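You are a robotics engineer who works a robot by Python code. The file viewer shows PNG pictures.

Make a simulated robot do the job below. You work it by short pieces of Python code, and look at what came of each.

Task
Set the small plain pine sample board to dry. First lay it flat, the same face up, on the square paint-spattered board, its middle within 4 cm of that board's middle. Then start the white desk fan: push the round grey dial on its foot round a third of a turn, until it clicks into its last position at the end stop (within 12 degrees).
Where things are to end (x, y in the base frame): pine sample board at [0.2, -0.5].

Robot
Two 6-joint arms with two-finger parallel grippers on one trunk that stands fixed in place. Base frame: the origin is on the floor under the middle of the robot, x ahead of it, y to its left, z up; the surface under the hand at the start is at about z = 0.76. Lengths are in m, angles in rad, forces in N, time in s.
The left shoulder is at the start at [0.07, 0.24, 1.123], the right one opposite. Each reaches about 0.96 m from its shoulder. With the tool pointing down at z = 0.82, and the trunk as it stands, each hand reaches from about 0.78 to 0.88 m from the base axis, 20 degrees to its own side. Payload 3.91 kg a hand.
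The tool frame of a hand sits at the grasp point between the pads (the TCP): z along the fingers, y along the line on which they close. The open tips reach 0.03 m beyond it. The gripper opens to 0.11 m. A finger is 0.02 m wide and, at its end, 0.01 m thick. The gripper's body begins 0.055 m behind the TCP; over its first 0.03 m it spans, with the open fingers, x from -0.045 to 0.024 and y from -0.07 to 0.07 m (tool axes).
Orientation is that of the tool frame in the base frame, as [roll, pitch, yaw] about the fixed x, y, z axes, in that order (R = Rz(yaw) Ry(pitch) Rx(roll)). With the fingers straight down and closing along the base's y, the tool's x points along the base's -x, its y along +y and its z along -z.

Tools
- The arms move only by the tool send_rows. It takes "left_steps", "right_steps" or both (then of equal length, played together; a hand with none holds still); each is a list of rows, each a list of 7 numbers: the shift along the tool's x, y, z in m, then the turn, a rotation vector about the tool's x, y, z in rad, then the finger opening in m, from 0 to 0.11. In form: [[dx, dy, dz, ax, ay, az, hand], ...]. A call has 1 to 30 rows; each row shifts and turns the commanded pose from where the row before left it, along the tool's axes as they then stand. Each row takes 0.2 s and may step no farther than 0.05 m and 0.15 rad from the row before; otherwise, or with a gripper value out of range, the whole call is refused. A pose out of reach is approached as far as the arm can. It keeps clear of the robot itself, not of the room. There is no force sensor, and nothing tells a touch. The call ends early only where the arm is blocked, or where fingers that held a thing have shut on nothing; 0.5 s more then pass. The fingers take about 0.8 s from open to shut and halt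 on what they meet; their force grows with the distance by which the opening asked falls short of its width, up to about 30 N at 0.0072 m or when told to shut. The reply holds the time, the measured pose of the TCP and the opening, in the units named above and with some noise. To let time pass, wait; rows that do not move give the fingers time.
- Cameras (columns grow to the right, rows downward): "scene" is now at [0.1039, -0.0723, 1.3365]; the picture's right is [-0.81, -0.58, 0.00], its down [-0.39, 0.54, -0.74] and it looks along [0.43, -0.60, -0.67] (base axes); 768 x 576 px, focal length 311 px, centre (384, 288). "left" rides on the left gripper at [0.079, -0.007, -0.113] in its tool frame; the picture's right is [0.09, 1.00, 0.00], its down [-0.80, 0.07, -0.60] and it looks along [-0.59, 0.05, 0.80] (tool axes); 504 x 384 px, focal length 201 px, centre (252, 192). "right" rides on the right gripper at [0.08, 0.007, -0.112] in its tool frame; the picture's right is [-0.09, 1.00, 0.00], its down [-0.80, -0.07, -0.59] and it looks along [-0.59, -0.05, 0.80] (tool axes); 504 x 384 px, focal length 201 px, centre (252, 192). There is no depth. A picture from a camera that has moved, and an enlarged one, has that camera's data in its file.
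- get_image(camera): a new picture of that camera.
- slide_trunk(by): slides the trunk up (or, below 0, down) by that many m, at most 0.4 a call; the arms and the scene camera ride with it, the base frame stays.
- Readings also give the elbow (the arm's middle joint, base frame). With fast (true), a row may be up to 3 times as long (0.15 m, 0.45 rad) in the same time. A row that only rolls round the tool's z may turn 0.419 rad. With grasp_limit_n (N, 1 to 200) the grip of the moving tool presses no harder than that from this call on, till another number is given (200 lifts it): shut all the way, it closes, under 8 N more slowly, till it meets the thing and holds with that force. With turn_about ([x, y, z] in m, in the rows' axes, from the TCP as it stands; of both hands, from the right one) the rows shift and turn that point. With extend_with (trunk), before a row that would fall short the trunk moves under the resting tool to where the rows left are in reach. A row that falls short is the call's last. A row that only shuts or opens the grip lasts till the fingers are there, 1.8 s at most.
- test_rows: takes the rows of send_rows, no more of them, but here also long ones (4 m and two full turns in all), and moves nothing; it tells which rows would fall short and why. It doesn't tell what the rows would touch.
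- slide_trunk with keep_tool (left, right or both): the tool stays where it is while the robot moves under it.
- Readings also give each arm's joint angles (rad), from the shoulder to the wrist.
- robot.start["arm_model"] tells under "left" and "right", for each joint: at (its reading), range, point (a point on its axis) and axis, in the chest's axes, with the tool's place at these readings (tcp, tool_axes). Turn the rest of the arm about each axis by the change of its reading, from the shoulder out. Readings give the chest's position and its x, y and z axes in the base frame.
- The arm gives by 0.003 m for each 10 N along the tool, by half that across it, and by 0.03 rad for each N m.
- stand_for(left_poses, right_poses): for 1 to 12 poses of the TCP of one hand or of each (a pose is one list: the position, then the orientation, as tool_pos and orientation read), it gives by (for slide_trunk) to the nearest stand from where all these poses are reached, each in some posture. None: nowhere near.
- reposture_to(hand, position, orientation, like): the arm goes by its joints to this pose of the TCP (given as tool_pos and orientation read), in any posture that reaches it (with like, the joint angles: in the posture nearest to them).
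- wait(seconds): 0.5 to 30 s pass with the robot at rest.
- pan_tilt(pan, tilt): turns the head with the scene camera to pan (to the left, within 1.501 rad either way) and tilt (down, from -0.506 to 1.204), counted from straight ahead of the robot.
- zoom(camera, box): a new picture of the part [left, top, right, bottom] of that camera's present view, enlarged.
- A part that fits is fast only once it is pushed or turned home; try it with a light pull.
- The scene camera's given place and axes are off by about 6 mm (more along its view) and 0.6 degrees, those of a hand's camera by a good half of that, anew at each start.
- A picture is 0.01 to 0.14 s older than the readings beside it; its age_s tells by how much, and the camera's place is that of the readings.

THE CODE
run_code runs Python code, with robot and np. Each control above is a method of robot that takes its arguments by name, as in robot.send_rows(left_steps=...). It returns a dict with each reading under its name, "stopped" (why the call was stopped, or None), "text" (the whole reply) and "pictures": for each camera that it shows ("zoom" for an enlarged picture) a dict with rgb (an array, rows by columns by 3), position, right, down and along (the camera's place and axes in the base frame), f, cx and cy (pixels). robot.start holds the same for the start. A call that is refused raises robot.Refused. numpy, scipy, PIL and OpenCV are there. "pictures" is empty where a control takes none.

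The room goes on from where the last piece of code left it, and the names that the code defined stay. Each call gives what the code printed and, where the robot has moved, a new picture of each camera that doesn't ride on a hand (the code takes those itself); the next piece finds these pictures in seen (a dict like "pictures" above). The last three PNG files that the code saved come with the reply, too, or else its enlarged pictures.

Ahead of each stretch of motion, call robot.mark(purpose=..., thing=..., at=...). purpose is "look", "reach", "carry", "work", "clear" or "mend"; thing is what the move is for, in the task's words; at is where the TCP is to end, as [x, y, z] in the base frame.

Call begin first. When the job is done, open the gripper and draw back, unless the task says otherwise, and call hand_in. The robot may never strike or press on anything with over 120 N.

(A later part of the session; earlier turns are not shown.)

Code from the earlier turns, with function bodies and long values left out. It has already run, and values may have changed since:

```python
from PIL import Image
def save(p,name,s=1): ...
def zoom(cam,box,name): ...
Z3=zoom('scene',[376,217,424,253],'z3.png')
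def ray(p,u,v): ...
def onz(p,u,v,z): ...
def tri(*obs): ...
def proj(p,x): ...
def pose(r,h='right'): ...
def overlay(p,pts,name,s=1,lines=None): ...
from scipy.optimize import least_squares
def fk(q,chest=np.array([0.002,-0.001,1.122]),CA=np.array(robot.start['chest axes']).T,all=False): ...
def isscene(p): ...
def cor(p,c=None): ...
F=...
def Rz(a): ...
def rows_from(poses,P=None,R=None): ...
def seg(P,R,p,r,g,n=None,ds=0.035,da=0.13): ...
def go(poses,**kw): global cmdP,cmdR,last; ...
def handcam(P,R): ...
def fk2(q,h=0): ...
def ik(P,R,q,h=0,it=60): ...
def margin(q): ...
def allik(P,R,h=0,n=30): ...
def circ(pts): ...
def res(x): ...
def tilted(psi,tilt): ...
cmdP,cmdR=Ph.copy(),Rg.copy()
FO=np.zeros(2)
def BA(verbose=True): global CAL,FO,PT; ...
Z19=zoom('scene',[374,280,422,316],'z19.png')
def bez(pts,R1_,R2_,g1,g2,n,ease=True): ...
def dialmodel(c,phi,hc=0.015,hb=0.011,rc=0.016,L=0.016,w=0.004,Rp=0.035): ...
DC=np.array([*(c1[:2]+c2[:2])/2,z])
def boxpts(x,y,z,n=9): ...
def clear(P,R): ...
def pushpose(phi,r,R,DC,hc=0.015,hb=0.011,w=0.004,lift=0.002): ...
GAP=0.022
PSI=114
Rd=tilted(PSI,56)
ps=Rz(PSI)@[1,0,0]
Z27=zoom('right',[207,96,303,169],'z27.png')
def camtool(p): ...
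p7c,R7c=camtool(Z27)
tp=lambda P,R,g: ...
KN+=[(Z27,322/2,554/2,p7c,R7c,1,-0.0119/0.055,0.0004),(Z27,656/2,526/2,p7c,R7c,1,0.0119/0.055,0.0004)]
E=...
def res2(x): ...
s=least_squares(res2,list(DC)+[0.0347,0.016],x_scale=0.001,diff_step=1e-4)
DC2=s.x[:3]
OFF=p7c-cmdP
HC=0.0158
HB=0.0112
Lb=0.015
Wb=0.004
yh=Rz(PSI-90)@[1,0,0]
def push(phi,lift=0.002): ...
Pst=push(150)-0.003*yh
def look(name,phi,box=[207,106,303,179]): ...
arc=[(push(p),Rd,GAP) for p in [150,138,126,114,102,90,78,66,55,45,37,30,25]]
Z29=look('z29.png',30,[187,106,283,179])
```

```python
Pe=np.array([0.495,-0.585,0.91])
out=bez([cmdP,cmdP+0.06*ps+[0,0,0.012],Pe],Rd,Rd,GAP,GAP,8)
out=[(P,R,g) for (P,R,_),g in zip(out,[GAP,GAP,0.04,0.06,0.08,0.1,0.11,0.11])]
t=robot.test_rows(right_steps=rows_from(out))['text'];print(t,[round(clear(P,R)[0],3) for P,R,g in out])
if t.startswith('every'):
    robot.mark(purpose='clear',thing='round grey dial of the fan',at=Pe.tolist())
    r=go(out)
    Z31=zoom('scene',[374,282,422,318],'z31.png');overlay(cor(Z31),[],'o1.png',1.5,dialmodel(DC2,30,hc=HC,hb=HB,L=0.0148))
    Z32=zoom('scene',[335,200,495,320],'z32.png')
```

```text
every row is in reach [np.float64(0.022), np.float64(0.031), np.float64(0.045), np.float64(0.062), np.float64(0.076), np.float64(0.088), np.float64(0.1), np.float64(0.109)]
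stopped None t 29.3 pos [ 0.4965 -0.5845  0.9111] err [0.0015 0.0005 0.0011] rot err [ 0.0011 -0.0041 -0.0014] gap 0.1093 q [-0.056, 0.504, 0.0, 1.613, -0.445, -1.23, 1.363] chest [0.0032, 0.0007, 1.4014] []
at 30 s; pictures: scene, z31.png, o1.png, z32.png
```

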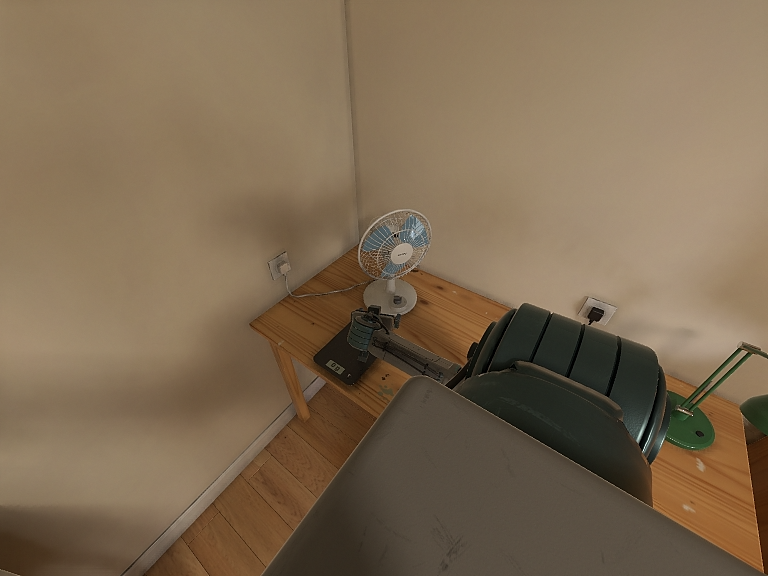

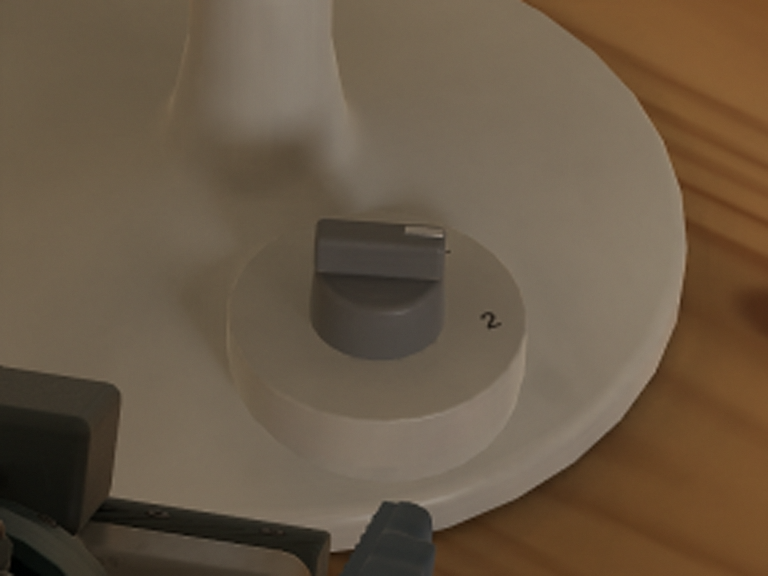

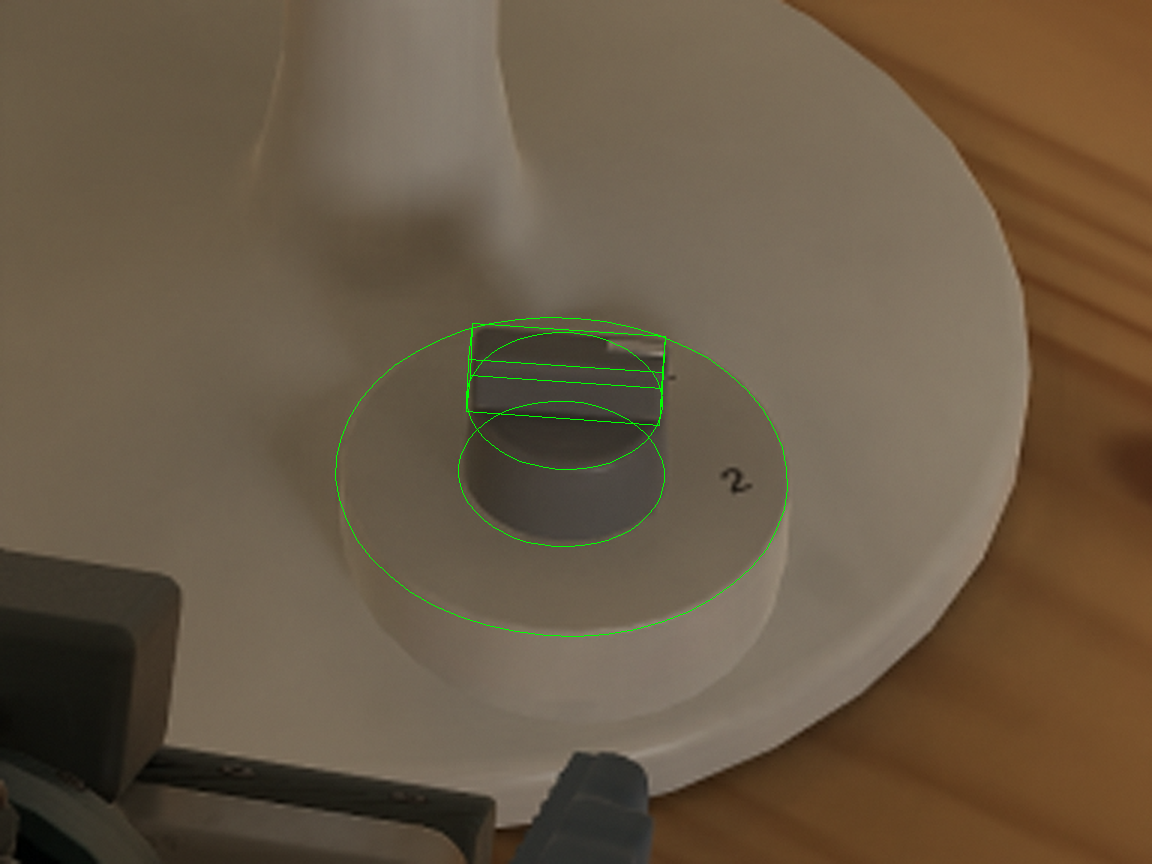

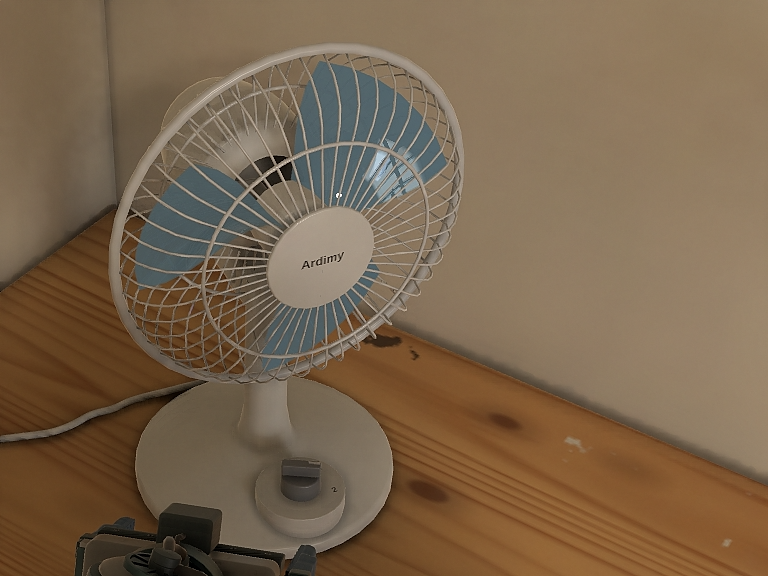

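```python
a=onz(cor(Z31),441,280,0.8117)-onz(cor(Z31),318,272,0.8117);print('pointer',np.degrees(np.arctan2(a[1],a[0])))
ims=[robot.zoom(camera='scene',box=[345,205,445,280])['pictures']['zoom']['rgb']]
for s_ in (0.5,0.7):
    r=robot.wait(seconds=s_);print(r['t'])
    ims.append(robot.zoom(camera='scene',box=[345,205,445,280])['pictures']['zoom']['rgb'])
Image.fromarray(np.concatenate(ims,1).astype(np.uint8)).resize((1536,384)).save('spin.png')
R8=robot.get_image(camera='right')['pictures']['right'];save(R8,'r8.png',2)
Z33=zoom('scene',[400,345,480,405],'z33.png')
```

```text
pointer -149.65354139538454
32.7
33.5
at 34 s; pictures: scene, spin.png, r8.png, z33.png
```

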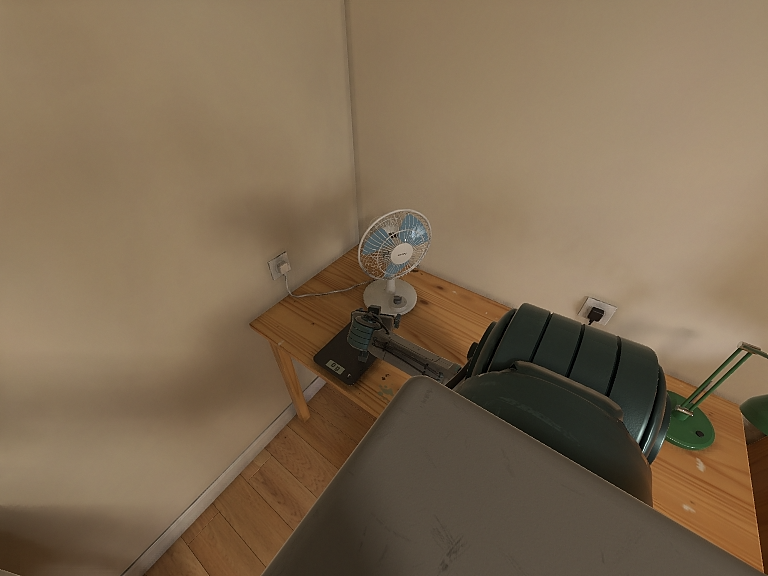

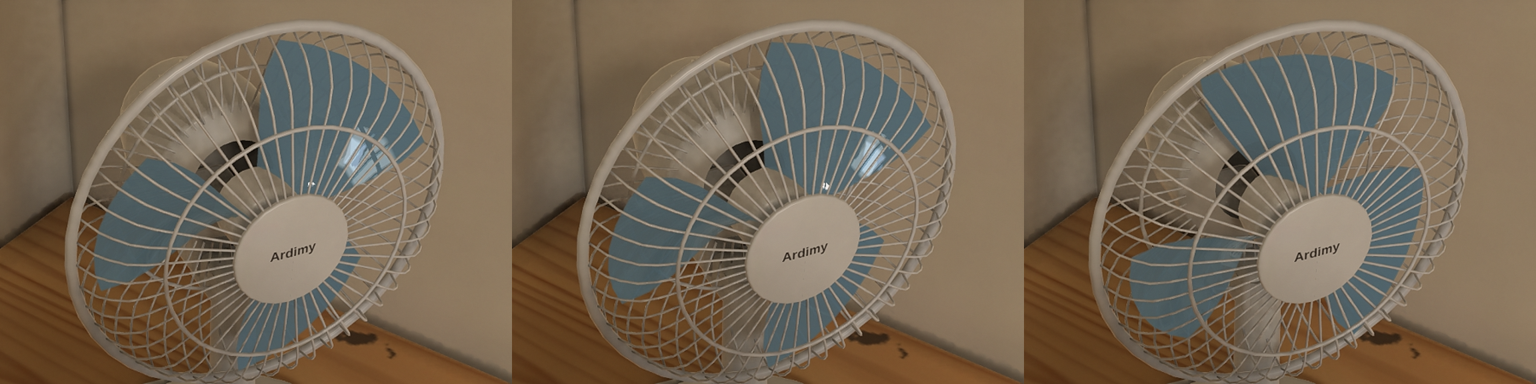

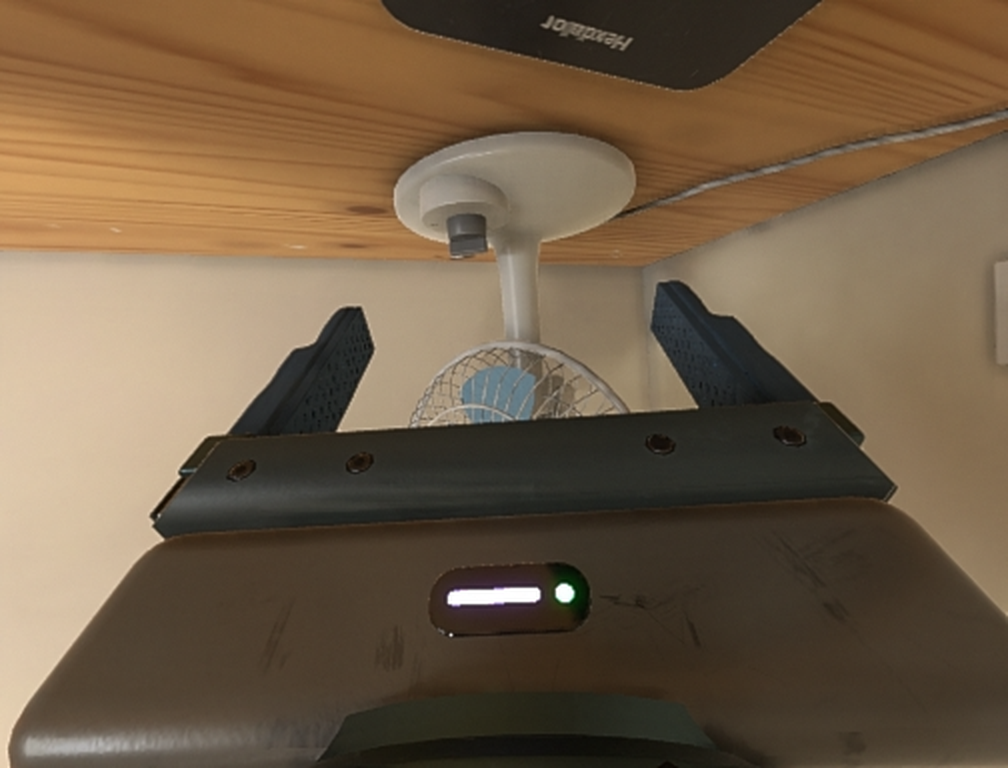

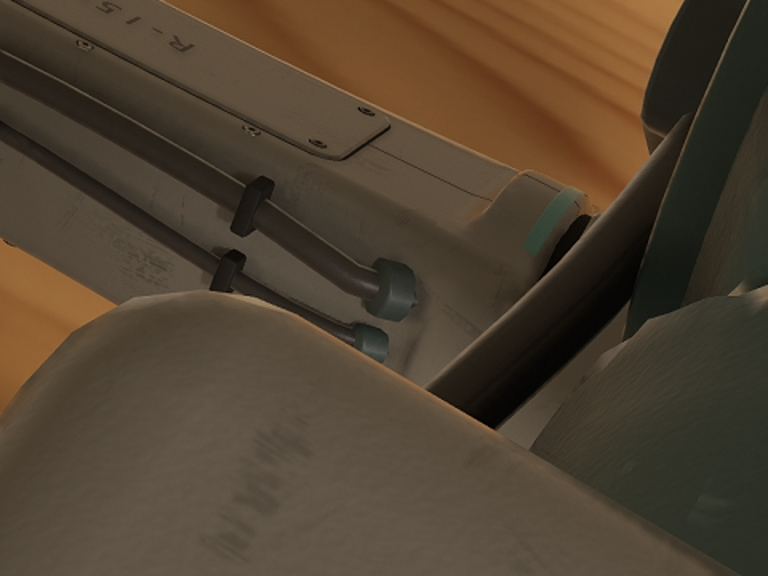

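Request:
hand_in()

```text
Handed in.
```

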